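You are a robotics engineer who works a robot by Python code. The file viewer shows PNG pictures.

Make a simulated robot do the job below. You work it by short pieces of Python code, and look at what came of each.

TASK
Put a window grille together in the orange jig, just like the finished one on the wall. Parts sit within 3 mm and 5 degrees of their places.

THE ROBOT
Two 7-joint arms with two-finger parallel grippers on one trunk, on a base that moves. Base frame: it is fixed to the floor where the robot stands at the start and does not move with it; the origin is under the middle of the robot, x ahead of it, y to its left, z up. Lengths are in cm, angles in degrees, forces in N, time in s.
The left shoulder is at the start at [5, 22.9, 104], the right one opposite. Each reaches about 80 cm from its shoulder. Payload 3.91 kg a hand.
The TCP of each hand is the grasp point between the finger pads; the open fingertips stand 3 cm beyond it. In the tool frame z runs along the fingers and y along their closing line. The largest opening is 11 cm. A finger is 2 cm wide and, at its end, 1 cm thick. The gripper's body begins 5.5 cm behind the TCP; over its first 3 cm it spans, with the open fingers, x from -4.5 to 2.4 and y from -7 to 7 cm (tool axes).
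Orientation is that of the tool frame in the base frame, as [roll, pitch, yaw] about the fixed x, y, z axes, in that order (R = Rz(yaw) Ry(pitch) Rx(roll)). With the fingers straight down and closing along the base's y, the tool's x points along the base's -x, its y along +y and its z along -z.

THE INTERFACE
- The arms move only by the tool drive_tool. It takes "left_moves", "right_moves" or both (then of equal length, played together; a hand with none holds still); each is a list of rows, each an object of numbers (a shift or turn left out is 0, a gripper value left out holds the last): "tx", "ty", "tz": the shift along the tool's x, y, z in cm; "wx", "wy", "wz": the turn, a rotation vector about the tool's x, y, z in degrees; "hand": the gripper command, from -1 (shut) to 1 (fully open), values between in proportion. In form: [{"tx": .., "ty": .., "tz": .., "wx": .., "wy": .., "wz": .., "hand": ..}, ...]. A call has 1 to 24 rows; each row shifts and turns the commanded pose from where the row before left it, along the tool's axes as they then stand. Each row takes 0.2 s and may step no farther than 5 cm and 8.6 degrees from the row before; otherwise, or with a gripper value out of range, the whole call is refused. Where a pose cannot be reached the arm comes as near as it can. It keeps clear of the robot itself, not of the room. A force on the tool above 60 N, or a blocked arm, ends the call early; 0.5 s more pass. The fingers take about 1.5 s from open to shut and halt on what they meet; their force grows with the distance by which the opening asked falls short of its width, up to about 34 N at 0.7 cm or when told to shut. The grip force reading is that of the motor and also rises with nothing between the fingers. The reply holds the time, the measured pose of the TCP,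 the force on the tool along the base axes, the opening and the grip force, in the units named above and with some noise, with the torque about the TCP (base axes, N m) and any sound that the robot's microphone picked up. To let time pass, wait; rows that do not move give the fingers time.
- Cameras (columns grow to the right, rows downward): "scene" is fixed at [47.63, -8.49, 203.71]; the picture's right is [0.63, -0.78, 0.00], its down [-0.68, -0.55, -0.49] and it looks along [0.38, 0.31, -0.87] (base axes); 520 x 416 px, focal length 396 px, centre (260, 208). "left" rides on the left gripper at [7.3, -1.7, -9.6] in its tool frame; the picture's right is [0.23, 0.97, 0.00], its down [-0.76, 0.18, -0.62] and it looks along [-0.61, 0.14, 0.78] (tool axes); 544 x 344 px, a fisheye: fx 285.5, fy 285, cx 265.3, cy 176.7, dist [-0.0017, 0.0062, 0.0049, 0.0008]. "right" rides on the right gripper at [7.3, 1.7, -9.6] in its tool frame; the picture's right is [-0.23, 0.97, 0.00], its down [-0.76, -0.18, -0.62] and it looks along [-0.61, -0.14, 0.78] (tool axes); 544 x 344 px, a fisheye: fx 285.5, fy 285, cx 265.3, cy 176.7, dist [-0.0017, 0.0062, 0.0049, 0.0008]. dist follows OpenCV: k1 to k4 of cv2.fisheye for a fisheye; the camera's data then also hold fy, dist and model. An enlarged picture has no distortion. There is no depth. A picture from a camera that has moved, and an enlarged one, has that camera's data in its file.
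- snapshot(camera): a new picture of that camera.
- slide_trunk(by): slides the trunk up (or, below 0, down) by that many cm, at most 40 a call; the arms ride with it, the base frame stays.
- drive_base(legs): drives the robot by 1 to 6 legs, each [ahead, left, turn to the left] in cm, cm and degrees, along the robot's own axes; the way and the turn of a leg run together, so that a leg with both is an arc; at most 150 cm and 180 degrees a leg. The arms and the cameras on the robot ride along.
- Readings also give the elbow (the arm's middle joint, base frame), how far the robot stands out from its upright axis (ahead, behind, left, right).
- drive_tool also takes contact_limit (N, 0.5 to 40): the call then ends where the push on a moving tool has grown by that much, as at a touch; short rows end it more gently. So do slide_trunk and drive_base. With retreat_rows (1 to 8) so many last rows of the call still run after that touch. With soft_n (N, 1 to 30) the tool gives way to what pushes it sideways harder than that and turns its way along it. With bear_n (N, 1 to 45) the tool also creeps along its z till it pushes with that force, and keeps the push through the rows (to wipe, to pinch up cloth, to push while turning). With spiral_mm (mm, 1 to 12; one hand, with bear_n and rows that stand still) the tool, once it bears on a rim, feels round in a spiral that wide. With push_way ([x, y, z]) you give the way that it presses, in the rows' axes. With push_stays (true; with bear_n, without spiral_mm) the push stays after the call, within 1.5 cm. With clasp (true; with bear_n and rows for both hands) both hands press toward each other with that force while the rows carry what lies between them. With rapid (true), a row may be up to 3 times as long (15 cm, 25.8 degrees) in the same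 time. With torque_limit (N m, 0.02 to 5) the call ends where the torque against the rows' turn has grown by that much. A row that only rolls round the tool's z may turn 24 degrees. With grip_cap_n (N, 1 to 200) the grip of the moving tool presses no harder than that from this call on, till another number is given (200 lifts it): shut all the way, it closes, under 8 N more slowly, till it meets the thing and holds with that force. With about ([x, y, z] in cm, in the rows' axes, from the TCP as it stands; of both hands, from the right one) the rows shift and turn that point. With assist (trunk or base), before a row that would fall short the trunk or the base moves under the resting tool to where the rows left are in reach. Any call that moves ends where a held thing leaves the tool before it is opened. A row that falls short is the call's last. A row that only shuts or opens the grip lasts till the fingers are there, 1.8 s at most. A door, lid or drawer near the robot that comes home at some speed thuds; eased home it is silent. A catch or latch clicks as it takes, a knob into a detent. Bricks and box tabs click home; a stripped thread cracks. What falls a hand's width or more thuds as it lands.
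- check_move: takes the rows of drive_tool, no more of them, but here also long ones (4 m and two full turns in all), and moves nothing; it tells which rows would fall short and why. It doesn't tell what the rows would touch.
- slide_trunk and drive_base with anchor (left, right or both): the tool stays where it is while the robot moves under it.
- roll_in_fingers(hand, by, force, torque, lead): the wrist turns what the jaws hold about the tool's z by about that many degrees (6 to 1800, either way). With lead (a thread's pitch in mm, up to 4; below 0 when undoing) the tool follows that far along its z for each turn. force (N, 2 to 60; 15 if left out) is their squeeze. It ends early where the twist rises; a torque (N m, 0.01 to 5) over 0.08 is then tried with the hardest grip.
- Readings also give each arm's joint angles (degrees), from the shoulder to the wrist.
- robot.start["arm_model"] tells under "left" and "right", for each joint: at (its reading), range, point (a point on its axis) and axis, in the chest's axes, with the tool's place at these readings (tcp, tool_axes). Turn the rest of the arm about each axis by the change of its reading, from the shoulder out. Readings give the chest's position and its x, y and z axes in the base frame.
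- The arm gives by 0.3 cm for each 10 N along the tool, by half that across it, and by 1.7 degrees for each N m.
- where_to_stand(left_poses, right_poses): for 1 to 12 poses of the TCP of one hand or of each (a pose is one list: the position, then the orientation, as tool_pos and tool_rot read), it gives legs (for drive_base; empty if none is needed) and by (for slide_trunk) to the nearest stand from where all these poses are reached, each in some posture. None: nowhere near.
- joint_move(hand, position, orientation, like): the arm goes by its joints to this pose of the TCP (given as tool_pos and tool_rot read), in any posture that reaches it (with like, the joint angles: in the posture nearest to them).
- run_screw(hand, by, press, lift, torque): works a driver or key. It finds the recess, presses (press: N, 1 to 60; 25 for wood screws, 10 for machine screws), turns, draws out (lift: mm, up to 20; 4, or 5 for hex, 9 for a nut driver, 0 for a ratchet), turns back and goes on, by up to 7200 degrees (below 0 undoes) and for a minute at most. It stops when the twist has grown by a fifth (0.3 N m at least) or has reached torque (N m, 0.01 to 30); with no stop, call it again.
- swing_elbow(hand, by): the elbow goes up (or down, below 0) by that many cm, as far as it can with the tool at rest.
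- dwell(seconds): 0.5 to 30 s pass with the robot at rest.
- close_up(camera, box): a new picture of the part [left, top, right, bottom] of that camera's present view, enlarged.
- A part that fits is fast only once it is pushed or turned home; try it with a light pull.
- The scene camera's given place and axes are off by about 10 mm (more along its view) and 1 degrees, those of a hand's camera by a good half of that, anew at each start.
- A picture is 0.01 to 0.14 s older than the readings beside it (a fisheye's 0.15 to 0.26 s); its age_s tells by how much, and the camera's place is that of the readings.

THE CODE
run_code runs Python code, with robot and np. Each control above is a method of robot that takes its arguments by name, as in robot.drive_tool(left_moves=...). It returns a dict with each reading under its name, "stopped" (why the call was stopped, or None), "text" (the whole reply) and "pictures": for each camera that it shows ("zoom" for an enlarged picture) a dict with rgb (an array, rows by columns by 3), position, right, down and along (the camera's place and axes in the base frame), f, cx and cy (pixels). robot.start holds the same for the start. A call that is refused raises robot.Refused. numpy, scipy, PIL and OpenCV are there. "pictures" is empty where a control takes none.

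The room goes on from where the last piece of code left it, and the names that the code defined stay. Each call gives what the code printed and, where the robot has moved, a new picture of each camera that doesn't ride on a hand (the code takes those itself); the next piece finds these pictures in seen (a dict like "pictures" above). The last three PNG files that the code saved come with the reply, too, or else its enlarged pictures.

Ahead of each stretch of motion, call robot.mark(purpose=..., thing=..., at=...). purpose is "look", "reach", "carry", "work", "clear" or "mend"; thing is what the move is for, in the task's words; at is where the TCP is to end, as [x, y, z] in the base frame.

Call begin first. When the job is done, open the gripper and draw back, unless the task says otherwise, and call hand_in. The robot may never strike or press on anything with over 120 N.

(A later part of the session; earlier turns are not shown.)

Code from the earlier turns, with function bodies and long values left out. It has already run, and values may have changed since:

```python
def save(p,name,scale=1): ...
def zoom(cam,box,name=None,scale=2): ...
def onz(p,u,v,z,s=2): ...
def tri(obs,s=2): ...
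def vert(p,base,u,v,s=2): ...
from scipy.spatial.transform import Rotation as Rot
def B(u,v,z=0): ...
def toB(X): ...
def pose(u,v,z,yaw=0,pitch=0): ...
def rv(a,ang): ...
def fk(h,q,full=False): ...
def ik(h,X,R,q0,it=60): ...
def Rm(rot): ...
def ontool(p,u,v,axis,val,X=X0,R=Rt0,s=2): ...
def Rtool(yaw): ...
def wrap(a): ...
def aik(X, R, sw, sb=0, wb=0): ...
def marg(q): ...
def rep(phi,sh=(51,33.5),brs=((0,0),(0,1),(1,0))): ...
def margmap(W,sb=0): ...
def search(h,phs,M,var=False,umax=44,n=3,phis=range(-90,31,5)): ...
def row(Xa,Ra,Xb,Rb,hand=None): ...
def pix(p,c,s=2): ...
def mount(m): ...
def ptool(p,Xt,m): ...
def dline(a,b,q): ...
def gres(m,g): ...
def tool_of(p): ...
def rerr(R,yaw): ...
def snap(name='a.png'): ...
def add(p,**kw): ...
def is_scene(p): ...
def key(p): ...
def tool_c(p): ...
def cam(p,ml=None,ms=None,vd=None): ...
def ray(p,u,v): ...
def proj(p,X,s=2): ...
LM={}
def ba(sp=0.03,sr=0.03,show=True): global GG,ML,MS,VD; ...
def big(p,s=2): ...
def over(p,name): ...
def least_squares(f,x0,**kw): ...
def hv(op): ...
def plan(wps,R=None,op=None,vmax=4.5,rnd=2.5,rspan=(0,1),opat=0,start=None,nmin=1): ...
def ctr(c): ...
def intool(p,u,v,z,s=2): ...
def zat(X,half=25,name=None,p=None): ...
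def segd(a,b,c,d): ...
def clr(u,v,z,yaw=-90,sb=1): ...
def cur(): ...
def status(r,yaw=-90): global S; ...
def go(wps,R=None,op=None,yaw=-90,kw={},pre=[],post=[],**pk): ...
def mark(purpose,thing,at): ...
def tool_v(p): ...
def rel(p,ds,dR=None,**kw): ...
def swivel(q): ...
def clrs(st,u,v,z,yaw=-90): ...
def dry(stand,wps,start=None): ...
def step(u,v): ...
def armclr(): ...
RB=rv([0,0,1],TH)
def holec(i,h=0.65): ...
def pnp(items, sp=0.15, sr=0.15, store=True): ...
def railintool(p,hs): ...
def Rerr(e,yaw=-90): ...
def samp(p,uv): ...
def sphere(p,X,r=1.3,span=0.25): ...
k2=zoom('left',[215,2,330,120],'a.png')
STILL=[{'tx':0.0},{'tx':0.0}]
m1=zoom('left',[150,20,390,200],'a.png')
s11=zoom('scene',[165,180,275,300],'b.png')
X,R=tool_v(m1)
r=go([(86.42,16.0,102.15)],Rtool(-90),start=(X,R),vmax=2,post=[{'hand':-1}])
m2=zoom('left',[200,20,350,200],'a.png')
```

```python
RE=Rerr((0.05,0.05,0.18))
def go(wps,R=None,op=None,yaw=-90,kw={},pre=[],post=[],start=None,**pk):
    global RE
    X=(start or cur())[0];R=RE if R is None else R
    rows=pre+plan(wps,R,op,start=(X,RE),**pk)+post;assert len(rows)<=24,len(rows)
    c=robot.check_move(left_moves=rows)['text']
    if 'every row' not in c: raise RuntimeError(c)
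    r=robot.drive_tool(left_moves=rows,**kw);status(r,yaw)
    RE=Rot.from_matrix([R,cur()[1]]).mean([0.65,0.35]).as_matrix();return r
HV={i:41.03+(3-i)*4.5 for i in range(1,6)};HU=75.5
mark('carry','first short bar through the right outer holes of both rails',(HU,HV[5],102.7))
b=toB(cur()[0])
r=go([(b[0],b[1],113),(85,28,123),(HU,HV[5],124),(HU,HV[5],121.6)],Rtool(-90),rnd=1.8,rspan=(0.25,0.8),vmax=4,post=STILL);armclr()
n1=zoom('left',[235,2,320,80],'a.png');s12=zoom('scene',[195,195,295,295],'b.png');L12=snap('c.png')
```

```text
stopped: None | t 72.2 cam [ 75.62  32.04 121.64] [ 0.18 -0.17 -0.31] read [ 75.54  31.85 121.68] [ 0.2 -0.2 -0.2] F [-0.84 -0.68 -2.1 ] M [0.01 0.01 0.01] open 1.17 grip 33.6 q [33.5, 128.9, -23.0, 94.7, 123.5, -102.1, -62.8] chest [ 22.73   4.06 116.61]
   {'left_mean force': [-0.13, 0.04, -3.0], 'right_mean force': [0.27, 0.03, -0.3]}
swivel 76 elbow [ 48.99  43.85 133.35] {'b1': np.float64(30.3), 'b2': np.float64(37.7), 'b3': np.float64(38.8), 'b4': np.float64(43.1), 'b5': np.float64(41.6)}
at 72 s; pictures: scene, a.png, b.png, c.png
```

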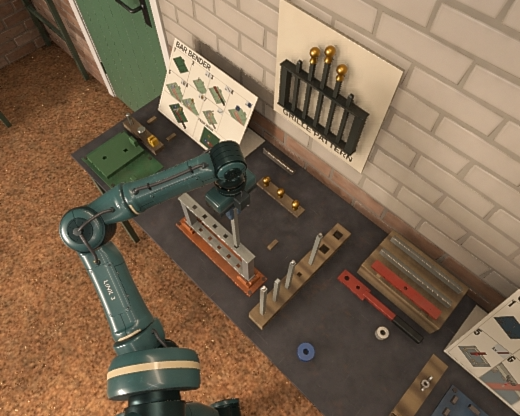

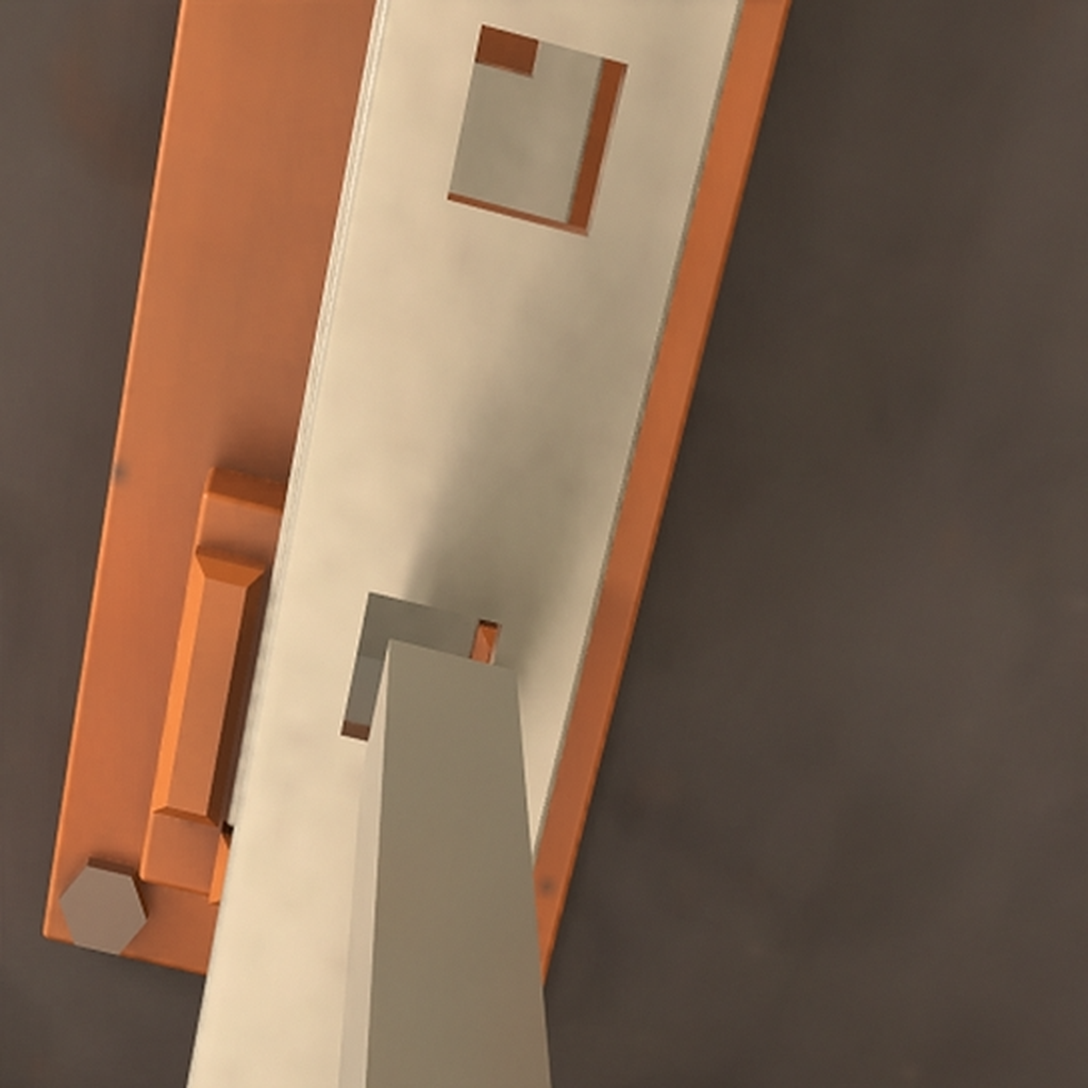

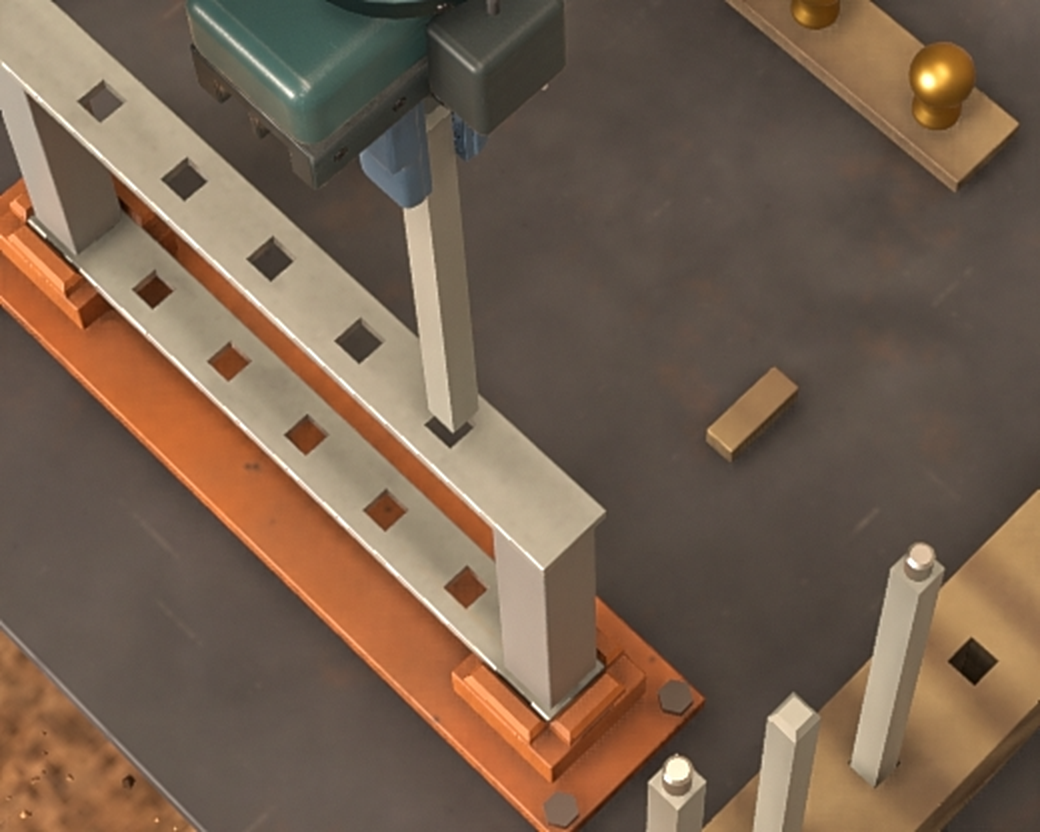

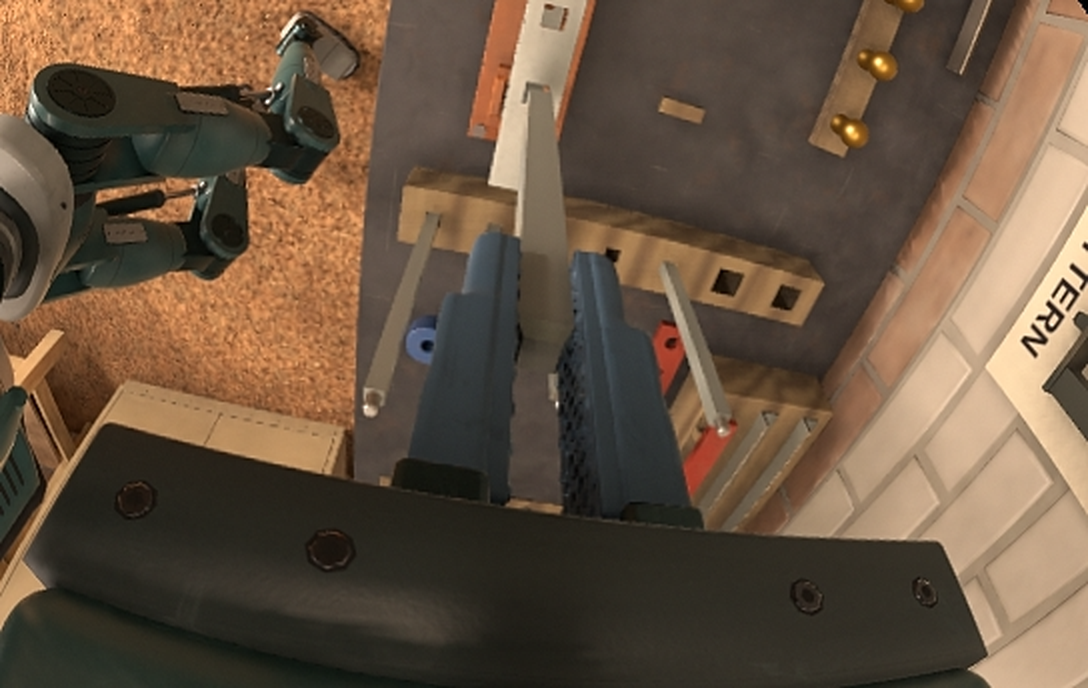

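```python
ZT=98.9
add(n1,tH4=ctr([(483,24),(628,64),(587,237),(447,198)]),boltNR=(102,909),kRNL=(205,491));add(s12,tH4=(358.5,340.5))
n2=zoom('left',[400,10,465,85])
for k in ('f2','f3'):
    q,rad,fr=sphere(n2,LM[k],1.36);print(rad,fr);add(n2,**{k:q})
ba(0.1,0.15,False);X,R=tool_v(n1);print('tool',toB(X),rerr(R,-90),'tH4',toB(LM['tH4']))
print('scene holes',[toB(onz(s12,*q,ZT)) for q in [(101,100),(184,178),(270,258),(358.5,340.5)]])
print('H4',[toB(onz(n1,*q,ZT)) for q in [(483,24),(628,64),(587,237),(447,198)]])
print('H5',[toB(onz(n1,*q,ZT)) for q in [(370,592),(503,624),(341,735)]])
Q,e=tri([(n1,388,638),(s12,428,410)]);print(toB(Q),e)
for z in (99.7,100.2): print([toB(onz(n1,*q,z)) for q in [(388,638),(516,669)]],[toB(onz(s12,*q,z)) for q in [(428,410),(453,432),(478,409)]])
print('top in tool',intool(m2,449,860,0.47),intool(m2,597,888,0.47))
s13=zoom('scene',[222,232,255,260],'a.png')
```

```text
1.363 0.98
1.357 0.93
rms px 0.658874435272335
ML [-0.31  0.02  0.71  0.61 -0.29  0.18] MS [-0.43  0.55 -0.98 -0.6   0.13 -0.26] cost 53.78766985214871
[ 30.97  22.36 121.71] [-0.07 -0.04  0.04  0.03  0.05 -0.04]
[ 71.95  -4.13 129.72] [-0.08  0.    0.04 -0.07 -0.03 -0.07]
[ 77.3   32.19 131.26] [ 0.   -0.07 -0.07 -0.11  0.02  0.05]
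[ 77.85  41.23 111.79] [ 0.05 -0.05 -0.04 -0.04  0.   -0.01]
[ 79.42  54.61 109.72] [ 0.07  0.04  0.02  0.04 -0.06 -0.02]
[ 85.01  21.31 109.65] [0.22 0.03 0.06 0.02 0.03 0.  ]
[ 86.42  28.47 124.51] [-0.01 -0.03 -0.05  0.01 -0.02  0.01]
[ 91.59  40.2  115.49] [-0.1  -0.   -0.07  0.06 -0.02 -0.07]
[92.1  39.98 93.18] [-0.06  0.05  0.05 -0.   -0.02  0.07]
[105.35  13.45 110.02] [-0.02  0.05  0.01  0.02  0.05  0.05]
tool [ 75.63  31.98 121.57] [ 0.07 -0.16 -0.26] tH4 [75.51 36.54 98.92]
scene holes [array([75.52, 50.08, 98.9 ]), array([75.5 , 45.59, 98.9 ]), array([75.5 , 41.08, 98.9 ]), array([75.5 , 36.55, 98.9 ])]
H4 [array([74.88, 37.19, 98.9 ]), array([76.16, 37.19, 98.9 ]), array([76.15, 35.89, 98.9 ]), array([74.87, 35.9 , 98.9 ])]
H5 [array([74.88, 32.68, 98.9 ]), array([76.18, 32.69, 98.9 ]), array([74.88, 31.39, 98.9 ])]
[ 75.09  32.56 100.  ] [0.01, 0.01]
[array([75.11, 32.5 , 99.7 ]), array([76.33, 32.5 , 99.7 ])] [array([75.16, 32.67, 99.7 ]), array([75.19, 31.48, 99.7 ]), array([76.38, 31.49, 99.7 ])]
[array([ 75.09,  32.6 , 100.2 ]), array([ 76.29,  32.61, 100.2 ])] [array([ 75.03,  32.5 , 100.2 ]), array([ 75.06,  31.31, 100.2 ]), array([ 76.24,  31.32, 100.2 ])]
top in tool [ 0.53 -0.56  0.47] [0.54 0.6  0.47]
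at 72 s; pictures: a.png
```

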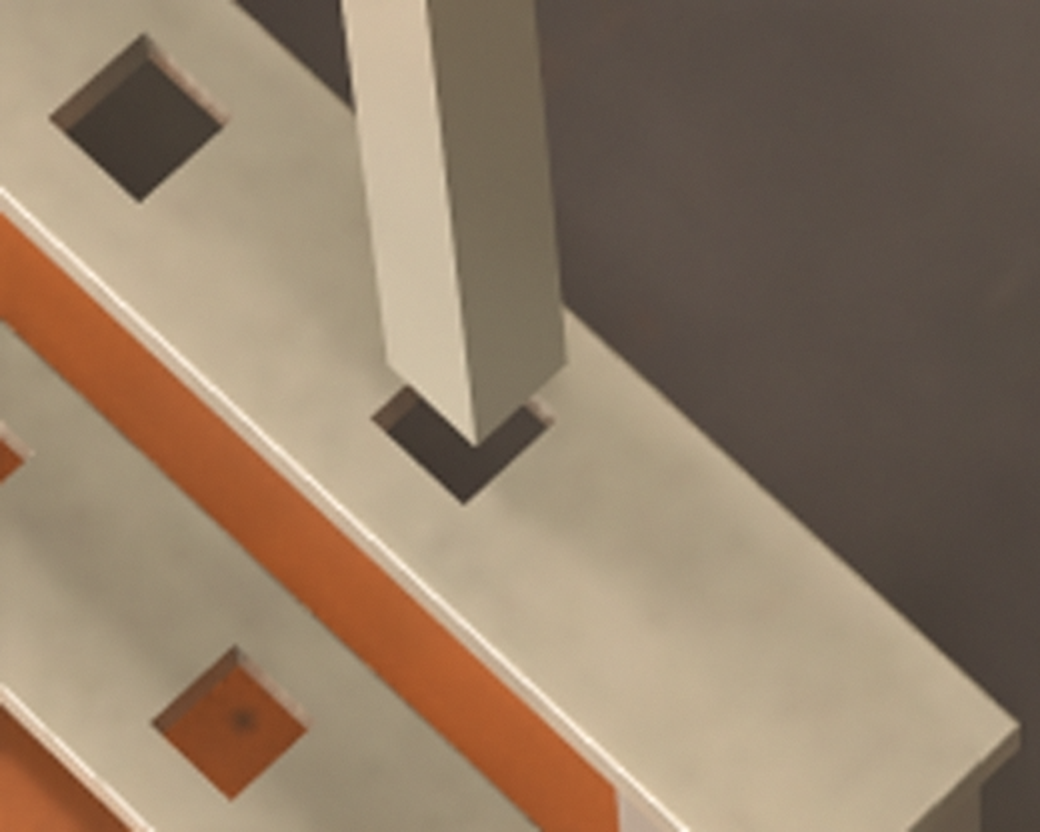

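```python
def feed(p,du,dv,ru,rv_,depth,lim=5,L=21.5):
    # du,dv: wanted shift of the tip; ru,rv_: turn about bench u and v
    X,R=tool_v(p);b=toB(X);d=np.array([du+L*np.radians(rv_),dv-L*np.radians(ru),0])
    Rn=Rot.from_rotvec(np.radians(B(ru,rv_,0))).as_matrix()@RE
    zs=[0.15,0.35,0.7,1.1,1.6]+list(np.linspace(1.6,depth-3.4,9)[1:])+list(np.linspace(depth-3.4,depth+0.4,9)[1:])
    rows=[];Xa,Ra=X,RE
    for z in zs:
        Xb=B(*(b+d+[-0.002*z,0,-z]));rows.append(row(Xa,Ra,Xb,Rn));Xa,Ra=Xb,Rn
    c=robot.check_move(left_moves=rows)['text'];assert 'every row' in c,c
    r=robot.drive_tool(left_moves=rows,contact_limit=lim);status(r);print('expected z',b[2]-depth)
    globals()['RE']=Rot.from_matrix([Rn,cur()[1]]).mean([0.65,0.35]).as_matrix();return r
r=feed(n1,-0.16,0.05,0,0.2,18.9)
n3=zoom('left',[200,20,350,200],'a.png');s13=zoom('scene',[195,195,295,295],'b.png')
```

```text
stopped: stopped in row 21 (left hand): the force on the tool changed by as much as was asked; the commanded pose now lies on the row's line, as far along as the tool got | t 81.1 cam [ 75.4   32.22 102.76] [ 0.05  0.27 -0.13] read [ 75.44  32.   102.9 ] [-0.1  0.2 -0.2] F [ 0.47  0.35 -1.9 ] M [ 0.04 -0.04  0.  ] open 1.17 grip 34.1 q [42.6, 122.7, -54.6, 111.8, 110.0, -75.6, -58.0] chest [ 22.72   4.05 116.64]
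expected z 102.67450294099666
at 81 s; pictures: scene, a.png, b.png
```

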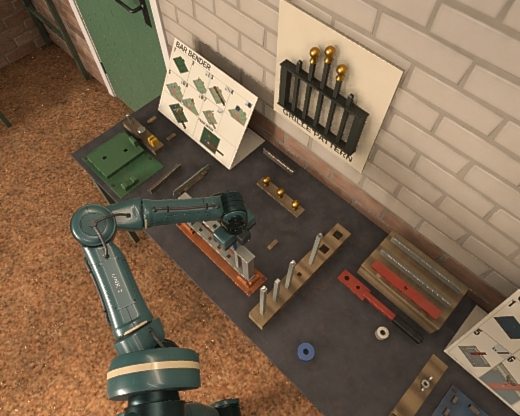

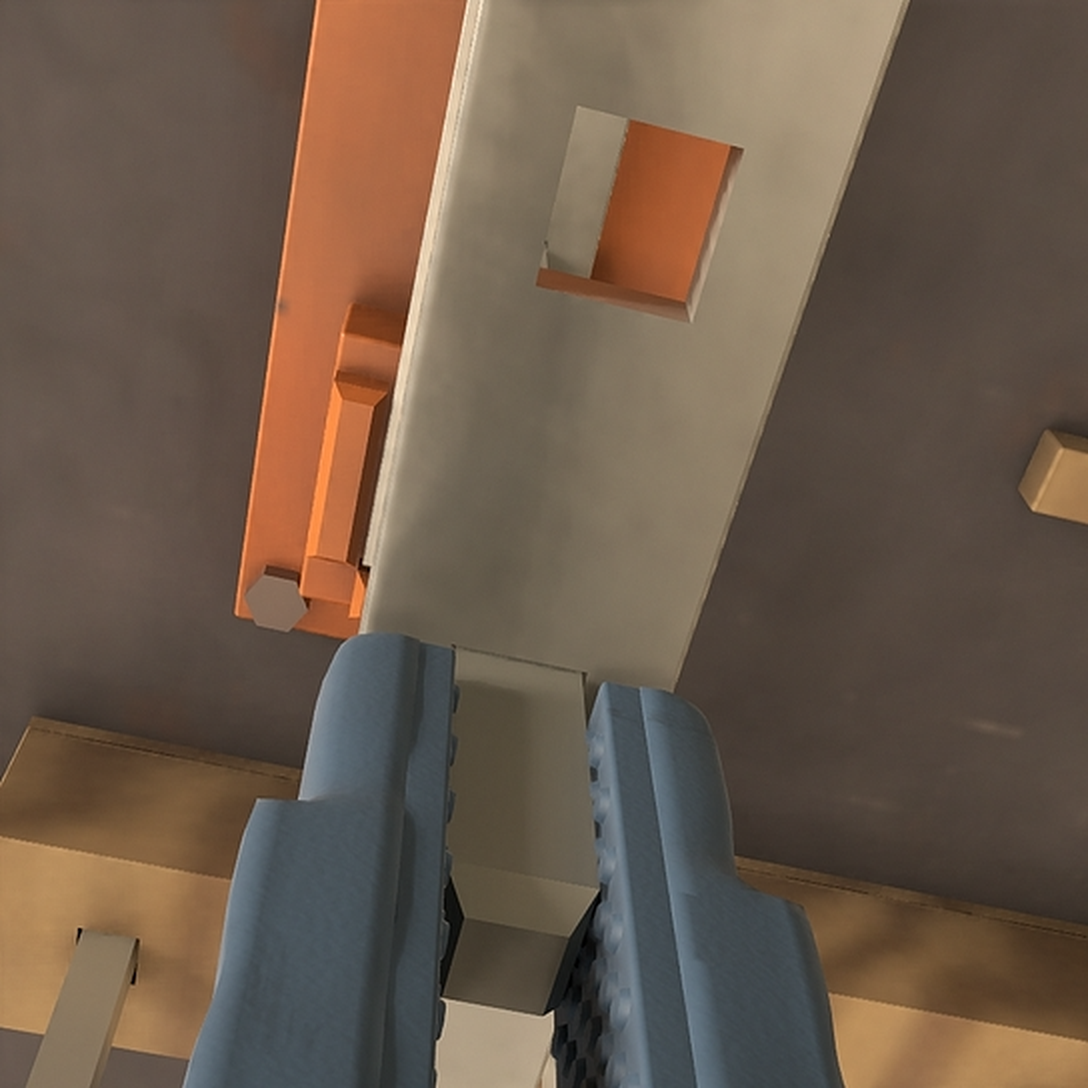

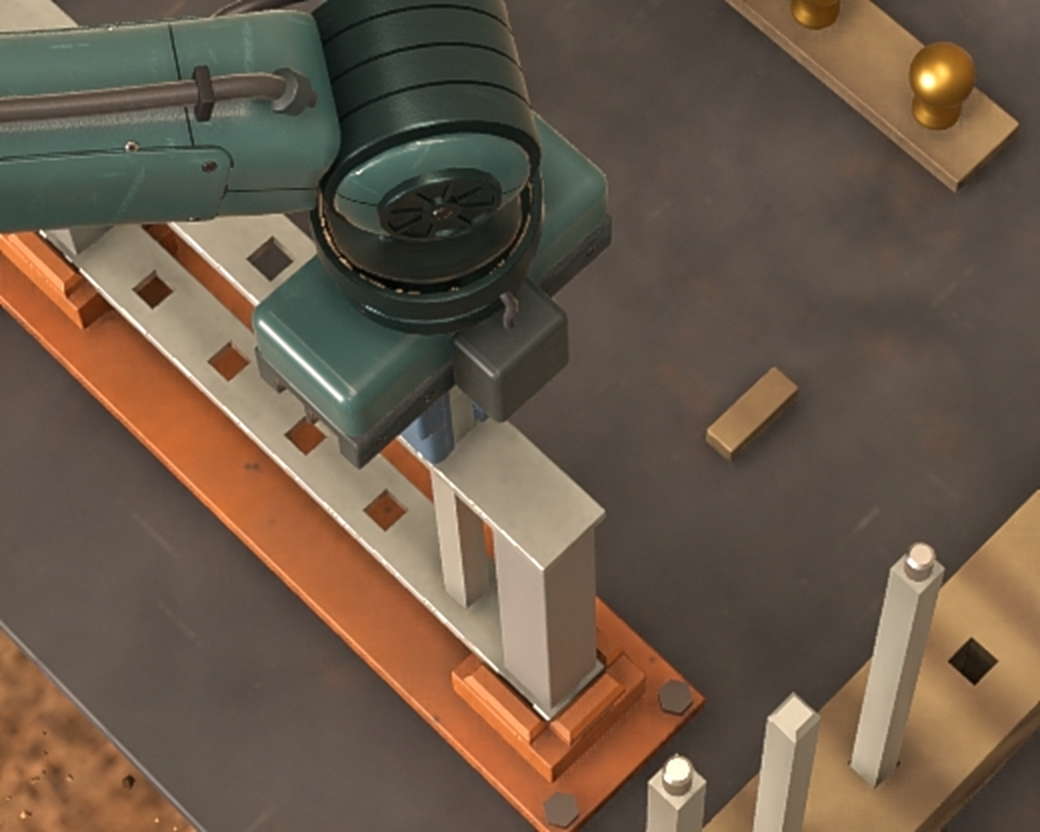

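```python
def release(thing,op=3.0):
    b=toB(cur()[0]);mark('clear',thing,b);r=robot.drive_tool(left_moves=[{'hand':hv(op)}]);status(r)
release('first short bar')
mark('reach','first medium bar',(80.91,16.0,104.9))
r=go([(HU,HV[5],110),(80.91,16.0,113),(80.91,16.0,110)],Rtool(-90),rnd=1.8,post=STILL);armclr()
m1=zoom('left',[130,20,390,200],'a.png')
```

```text
stopped: None | t 81.6 cam [ 75.44  31.97 102.66] [-0.02  0.18 -0.27] read [ 75.42  31.89 102.95] [ 0.   0.2 -0.2] F [ 0.48 -0.86 -0.8 ] M [-0.01 -0.01  0.  ] open 2.97 grip 0.1 q [42.5, 122.6, -54.3, 111.9, 109.9, -75.6, -57.7] chest [ 22.72   4.05 116.65]
   {'left_mean force': [-0.06, 0.28, -0.32], 'right_mean force': [-0.16, -0.1, -0.15]}
stopped: None | t 83.9 cam [ 81.04  16.08 110.05] [-0.14 -0.05  0.23] read [ 80.87  15.95 110.24] [-0.1 -0.   0.2] F [-0.15  0.49  0.5 ] M [-0.    0.03  0.02] open 2.97 grip 0.0 q [-7.3, 116.6, 8.8, 100.2, 116.1, -85.9, -38.5] chest [ 22.71   4.05 116.59]
   {'left_mean force': [-0.12, -0.14, 0.04], 'right_mean force': [0.17, -0.05, -0.07]}
swivel 70 elbow [ 60.75  38.37 130.38] {'b1': np.float64(22.1), 'b2': np.float64(27.4), 'b3': np.float64(23.4), 'b4': np.float64(27.5), 'b5': np.float64(25.6)}
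at 84 s; pictures: scene, a.png
```

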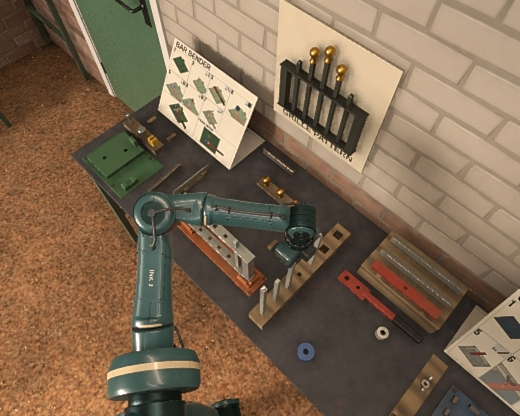

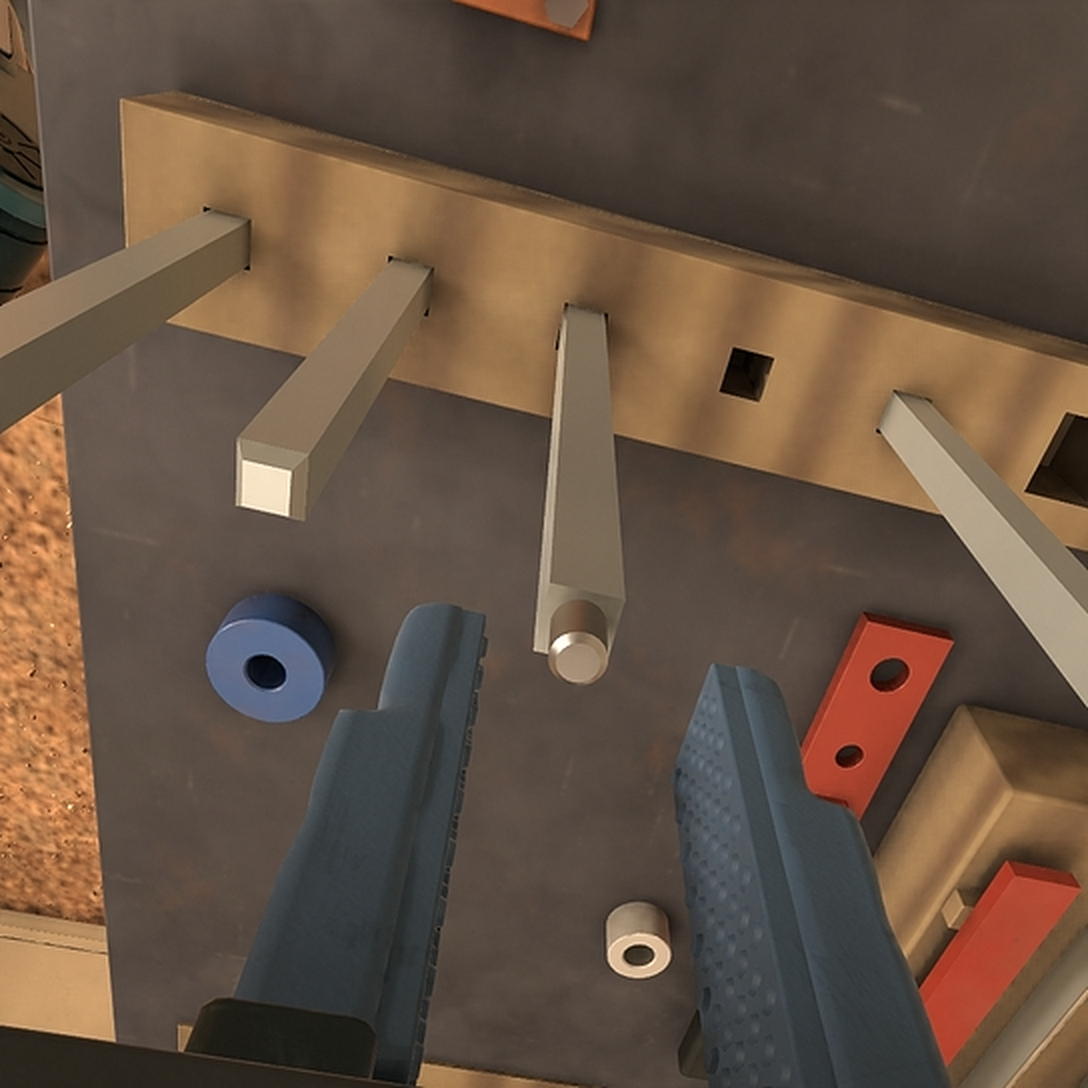

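```python
LM['b3']=B(80.92,16.0,105.89)
pnp([(m1,LM[k],q) for k,q in dict(b3=(579,663),b2=ctr([(243,459),(292,470),(290,516),(241,506)]),rackNL=(120,99),white=(638,955)).items()])
X,R=tool_v(m1);print(toB(X),rerr(R,-90))
r=go([(80.92,16.0,104.85)],Rtool(-90),start=(X,R),vmax=2,post=[{'hand':-1}])
assert r['stopped'] is None and 1.05<r['left_opening']<1.3
m2=zoom('left',[200,20,350,200],'c.png');b=toB(cur()[0]);ZG=b[2]
mark('carry','first medium bar through the second holes from the right',(HU,HV[4],105.4))
r=go([(b[0],b[1],115),(81,31,124.5),(79.5,HV[4],126),(HU,HV[4],126.8),(HU,HV[4],ZG+19.4)],Rtool(-90),rnd=1.8,rspan=(0.25,0.8),vmax=4,post=STILL)
n1=zoom('left',[235,2,320,95],'a.png');s12=zoom('scene',[190,195,277,275],'b.png')
```

```text
pnp d [-0.06  0.02  0.01] [0.03 0.05 0.07] rms 0.21
[ 80.98  16.1  110.06] [-0.11  0.    0.3 ]
stopped: None | t 85.7 cam [ 80.87  15.84 104.94] [-0.12  0.03 -0.1 ] read [ 80.83  15.78 104.99] [-0.1 -0.1 -0.1] F [-0.48 -0.25  0.4 ] M [-0.03  0.03  0.02] open 1.17 grip 33.8 q [-11.2, 113.3, 6.8, 103.4, 111.4, -79.9, -36.8] chest [ 22.72   4.05 116.59]
stopped: None | t 88.7 cam [ 75.44  36.57 124.34] [-0.01  0.01 -0.23] read [ 75.29  36.43 124.43] [-0.1 -0.1 -0.1] F [-0.25 -0.53 -2.  ] M [-0.01 -0.    0.02] open 1.17 grip 34.3 q [33.5, 133.0, -26.8, 86.6, 125.1, -104.5, -73.2] chest [ 22.75   3.92 116.72]
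   {'left_mean force': [0.15, 0.26, -3.14], 'right_mean force': [0.16, -0.7, 0.32]}
at 89 s; pictures: scene, c.png, a.png, b.png
```

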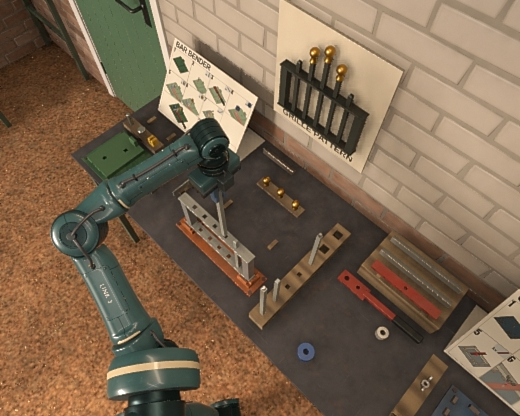

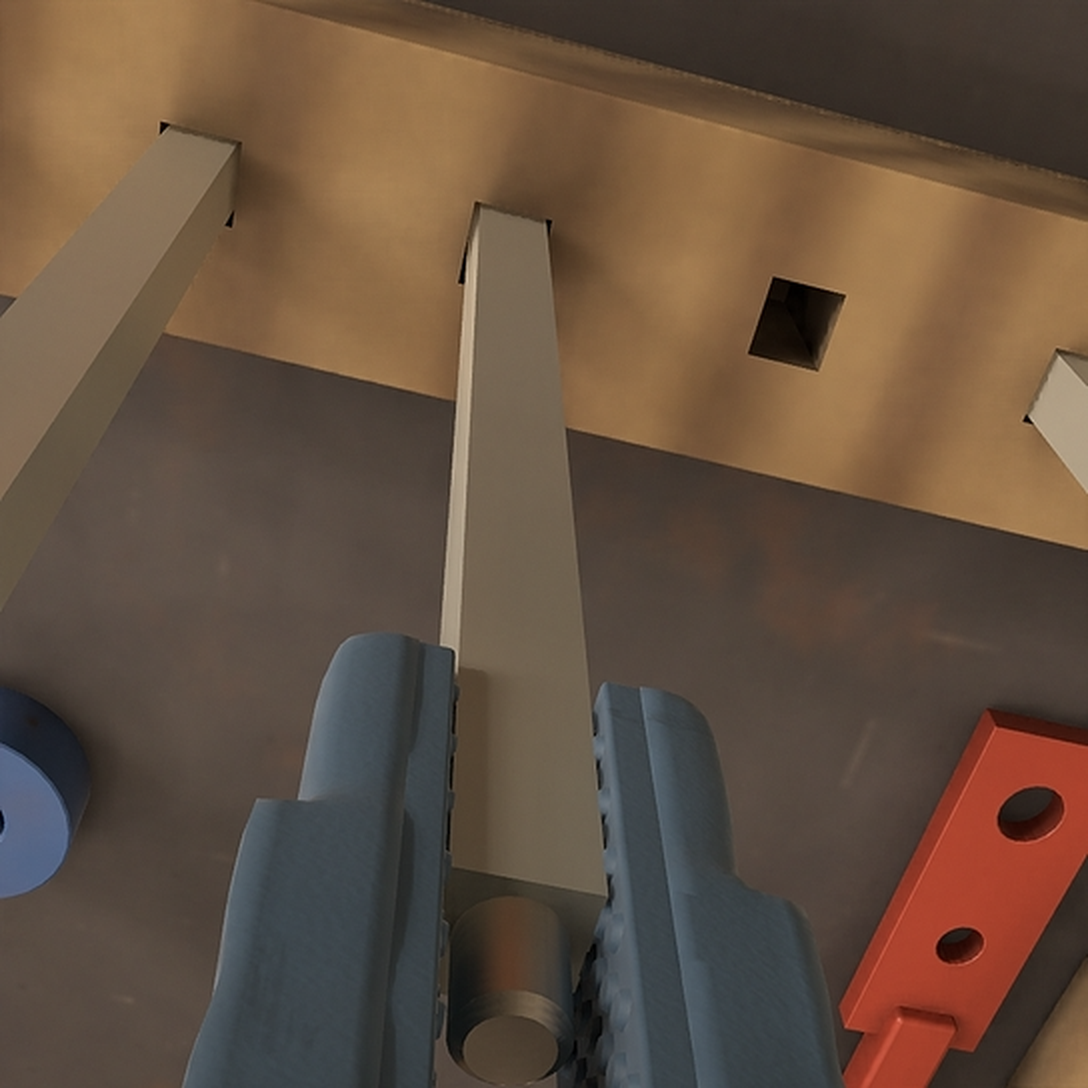

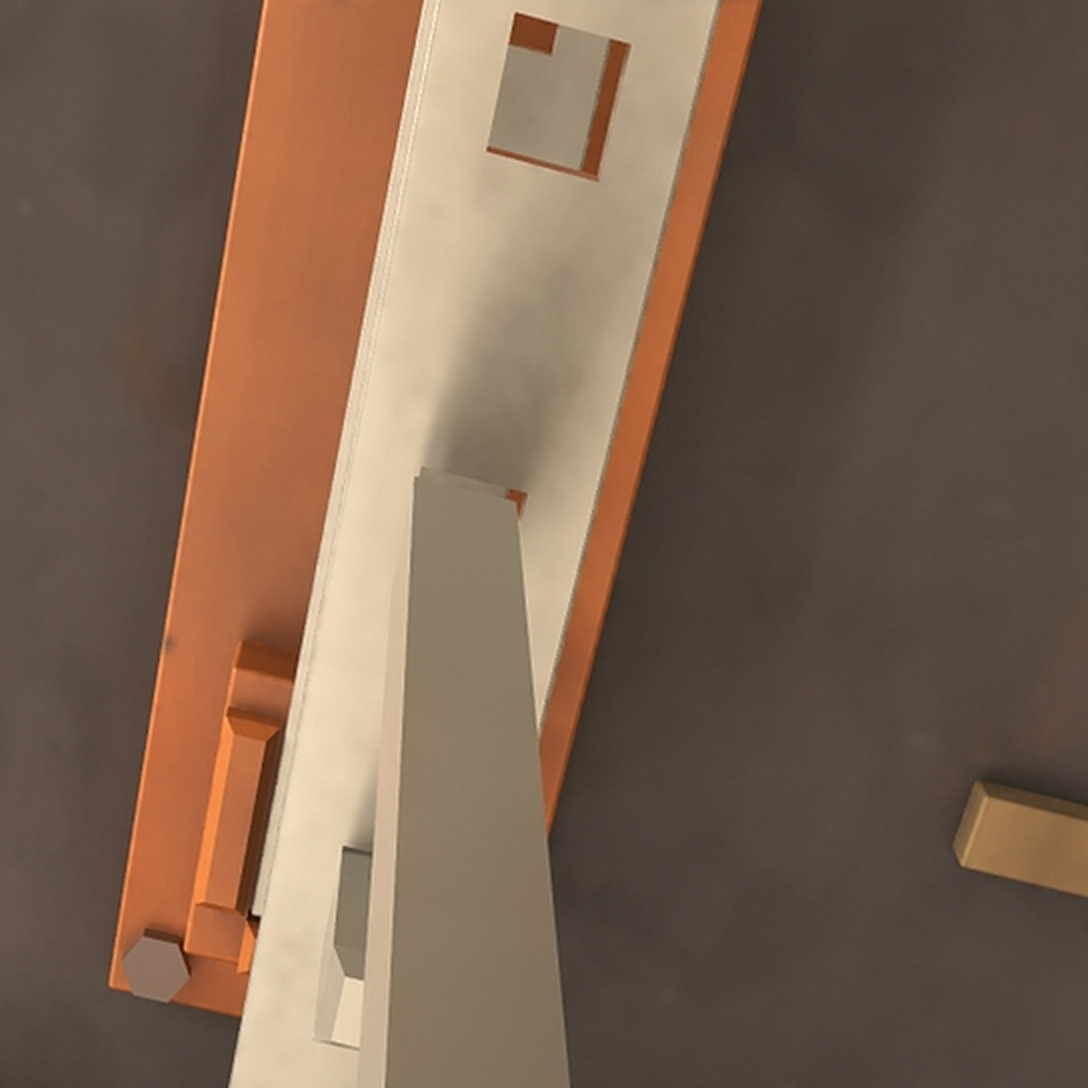

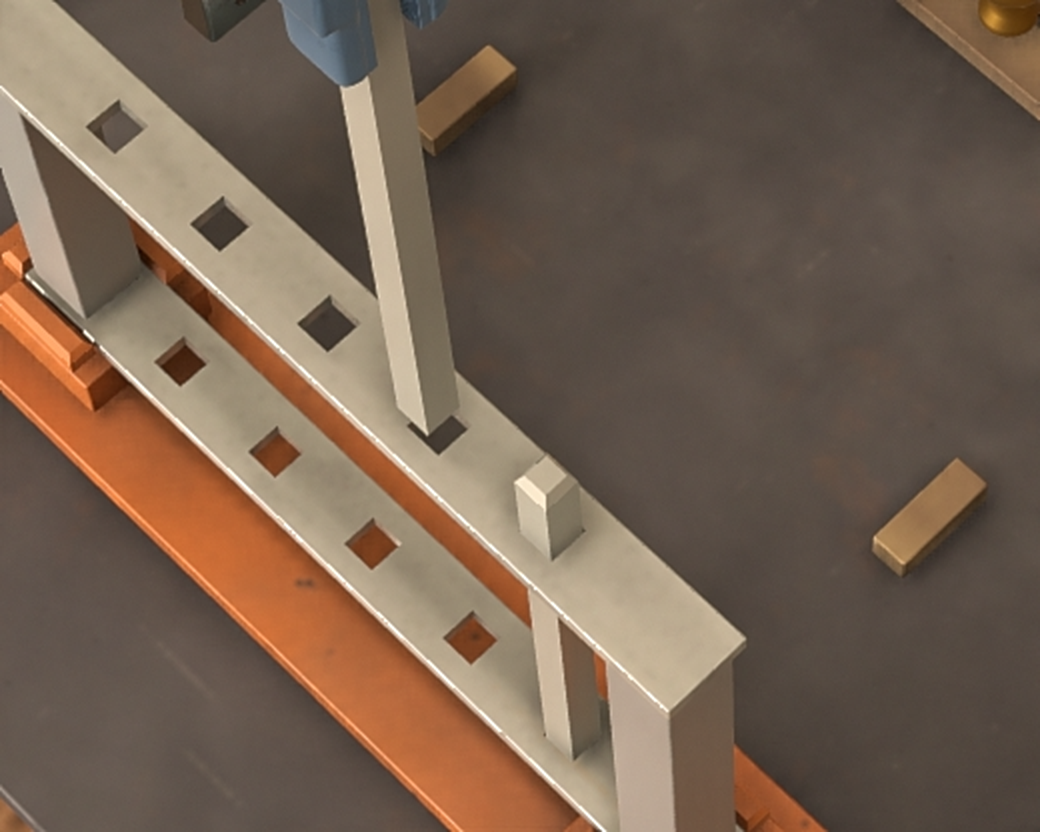

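```python
TC=B(75.515,41.04,ZT)
def meas(p,items,tipq,s,sq,top):
    pnp([(p,X,q) for X,q in items]);X,R=tool_v(p);print('tool',toB(X),rerr(R,-90))
    def cs(z): return np.mean([toB(onz(p,*q,z)) for q in tipq],0)-[0,0.6,0]
    zs=np.arange(99.5,100.7,0.02);z=zs[np.argmin([np.linalg.norm(cs(z)-np.mean([toB(onz(s,*q,z)) for q in sq],0)) for z in zs])] if sq else s
    c=cs(z);t=toB(X+R@top);L=t[2]-c[2]
    print('tip shoulder',c,'top',t,'L',round(L,2),'turn to upright: ru',round(-np.degrees((c[1]-t[1])/L),2),'rv',round(np.degrees((c[0]-t[0])/L),2));return c
def hol(i,qs): return [(TC+RB@X,q) for X,q in zip(holec(i),qs) if q]
top=(intool(m2,453,868,0.22)+intool(m2,606,896,0.22))/2-[0.6,0,0];print(top)
c=meas(n1,hol(3,[(515,13),(631,44),(599,181),(487,150)])+hol(4,[(421,466),(527,493)])+[(LM['boltNR'],(156,969)),(LM['kRNL'],(234,666))],[(415,476),(516,501)],s12,[(397,406),(459,405)],top)
```

```text
[0.05 0.04 0.22]
pnp d [-0.06 -0.   -0.04] [-0.08 -0.03  0.08] rms 0.81
tool [ 75.38  36.57 124.3 ] [-0.09 -0.01 -0.15]
tip shoulder [ 75.37  36.7  100.16] top [ 75.42  36.61 124.08] L 23.92 turn to upright: ru -0.22 rv -0.11
at 89 s; pictures: none, as the robot has not moved
```

```python
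r=feed(n1,0.13,-0.15,-0.12,0.05,18.95,L=24)
s13=zoom('scene',[190,205,277,285],'b.png')
```

```text
stopped: stopped in row 21 (left hand): the force on the tool changed by as much as was asked; the commanded pose now lies on the row's line, as far along as the tool got | t 97.6 cam [ 75.59  36.48 105.34] [-0.16  0.13  0.03] read [ 75.6   36.32 105.56] [-0.1  0.  -0.1] F [-1.33 -0.83 -1.9 ] M [-0.    0.12  0.05] open 1.17 grip 33.8 q [45.4, 126.6, -56.8, 106.3, 112.9, -78.8, -67.0] chest [ 22.73   3.91 116.76]
expected z 105.3546815219863
at 98 s; pictures: scene, b.png
```

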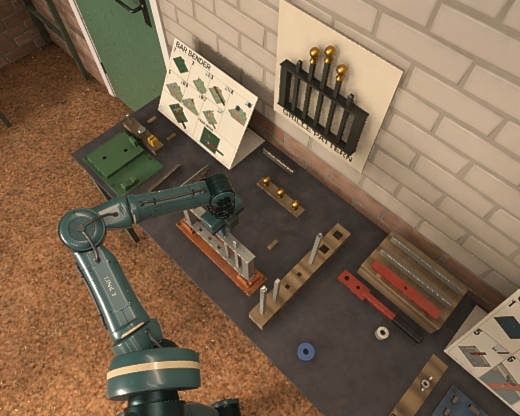

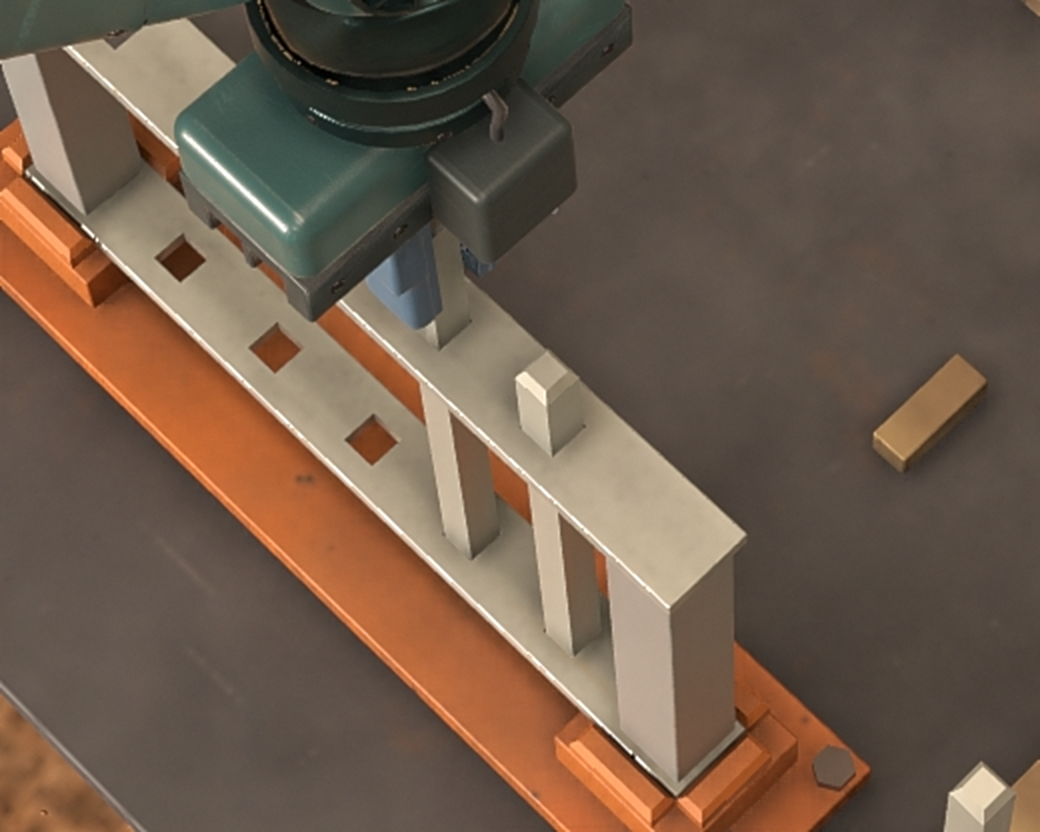

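```python
release('first medium bar')
mark('reach','longest bar',(69.93,16.0,107.85))
r=go([(HU,HV[4],113),(69.93,16.0,116),(69.93,16.0,113)],Rtool(-90),rnd=1.8,post=STILL);armclr()
m1=zoom('left',[190,0,430,200],'a.png')
```

```text
stopped: None | t 98.4 cam [ 75.66  36.41 105.35] [-0.14  0.17 -0.1 ] read [ 75.56  36.43 105.43] [-0.1  0.  -0.1] F [ 0.44 -0.36 -0.6 ] M [-0.01 -0.    0.01] open 2.96 grip 0.1 q [45.4, 126.5, -56.8, 106.0, 112.9, -78.9, -67.2] chest [ 22.73   3.91 116.77]
   {'left_mean force': [-0.06, -0.25, -0.32], 'right_mean force': [0.0, -0.01, 0.23]}
stopped: None | t 100.8 cam [ 70.    15.87 113.02] [-0.02  0.18 -0.08] read [ 70.08  15.67 113.11] [-0.1  0.2 -0. ] F [-0.33  0.27  0.2 ] M [-0.01  0.02  0.03] open 2.96 grip 0.0 q [16.9, 126.1, -6.5, 121.6, 126.4, -82.9, -30.3] chest [ 22.57   3.89 116.73]
   {'left_mean force': [0.38, 0.17, 0.18], 'right_mean force': [0.11, -0.45, 0.22]}
swivel 65 elbow [ 53.53  40.72 134.61] {'b1': np.float64(23.1), 'b2': np.float64(30.4), 'b3': np.float64(28.5), 'b4': np.float64(34.1), 'b5': np.float64(34.0)}
at 101 s; pictures: scene, a.png
```

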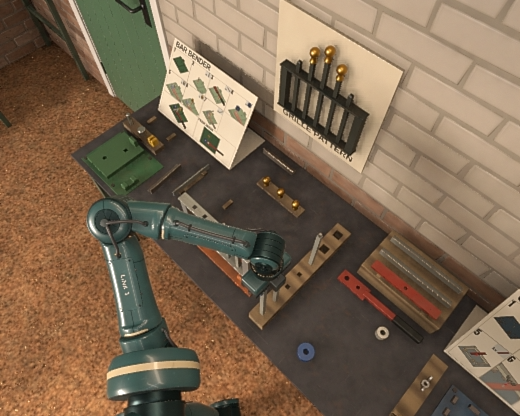

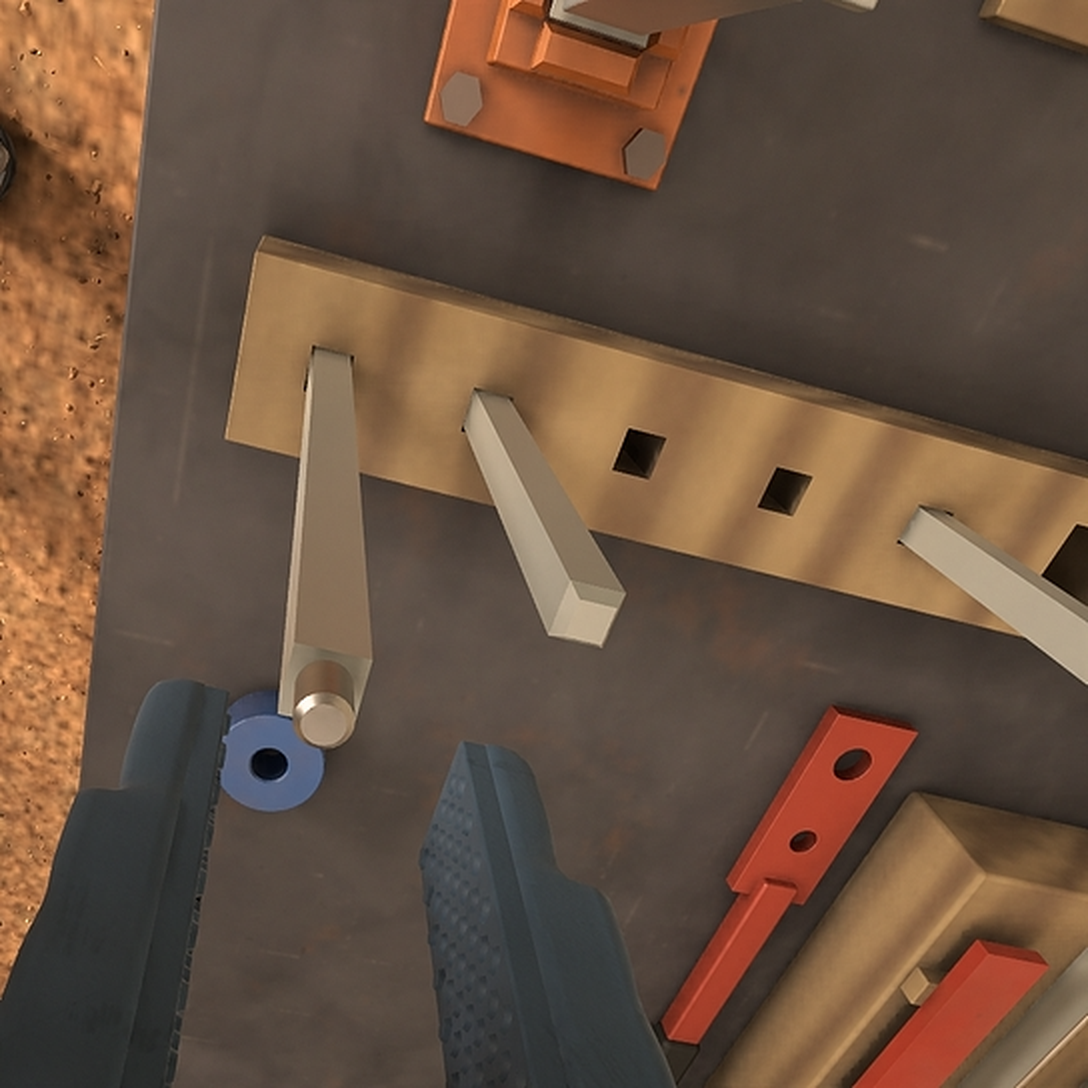

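```python
pnp([(m1,LM[k],q) for k,q in dict(b1=(324,725),b2=ctr([(579,600),(617,609),(601,647),(563,639)]),rackNR=(225,439),boltNR=(461,98),boltFR=(647,155)).items()])
X,R=tool_v(m1);print(toB(X),rerr(R,-90))
r=go([(69.91,16.0,107.85)],Rtool(-90),start=(X,R),vmax=2,post=[{'hand':-1}])
assert r['stopped'] is None and 1.05<r['left_opening']<1.3
m2=zoom('left',[200,20,350,200],'c.png');b=toB(cur()[0]);ZG=b[2]
mark('carry','longest bar through the middle holes',(HU,HV[3],108.4))
r=go([(b[0],b[1],118),(70.3,33,127.5),(71,HV[3],129),(HU,HV[3],129.6),(HU,HV[3],ZG+19.4)],Rtool(-90),rnd=1.8,rspan=(0.25,0.8),vmax=4,post=STILL)
n1=zoom('left',[235,2,320,105],'a.png');s12=zoom('scene',[185,190,272,270],'b.png')
```

```text
pnp d [ 0.06 -0.05 -0.04] [-0.01 -0.01  0.17] rms 1.38
[ 70.06  15.81 112.98] [-0.03  0.16  0.09]
stopped: None | t 102.7 cam [ 69.77  16.12 107.79] [ 0.25 -0.2  -0.09] read [ 69.81  15.97 108.07] [ 0.1 -0.2 -0.1] F [0.63 0.76 1.  ] M [ 0.01 -0.02  0.01] open 1.15 grip 34.4 q [15.9, 123.8, -12.8, 126.9, 119.5, -75.6, -27.5] chest [ 22.57   3.89 116.77]
stopped: None | t 105.9 cam [ 75.41  40.9  127.35] [ 0.24 -0.15 -0.11] read [ 75.37  40.75 127.52] [ 0.1 -0.1 -0.1] F [ 0.19  0.12 -2.1 ] M [0.02 0.01 0.  ] open 1.15 grip 33.4 q [32.3, 133.2, -26.0, 75.9, 122.6, -110.0, -82.0] chest [ 22.6    3.89 116.73]
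   {'left_mean force': [0.48, 0.13, -3.32], 'right_mean force': [-0.14, 0.06, -0.26]}
at 106 s; pictures: scene, c.png, a.png, b.png
```

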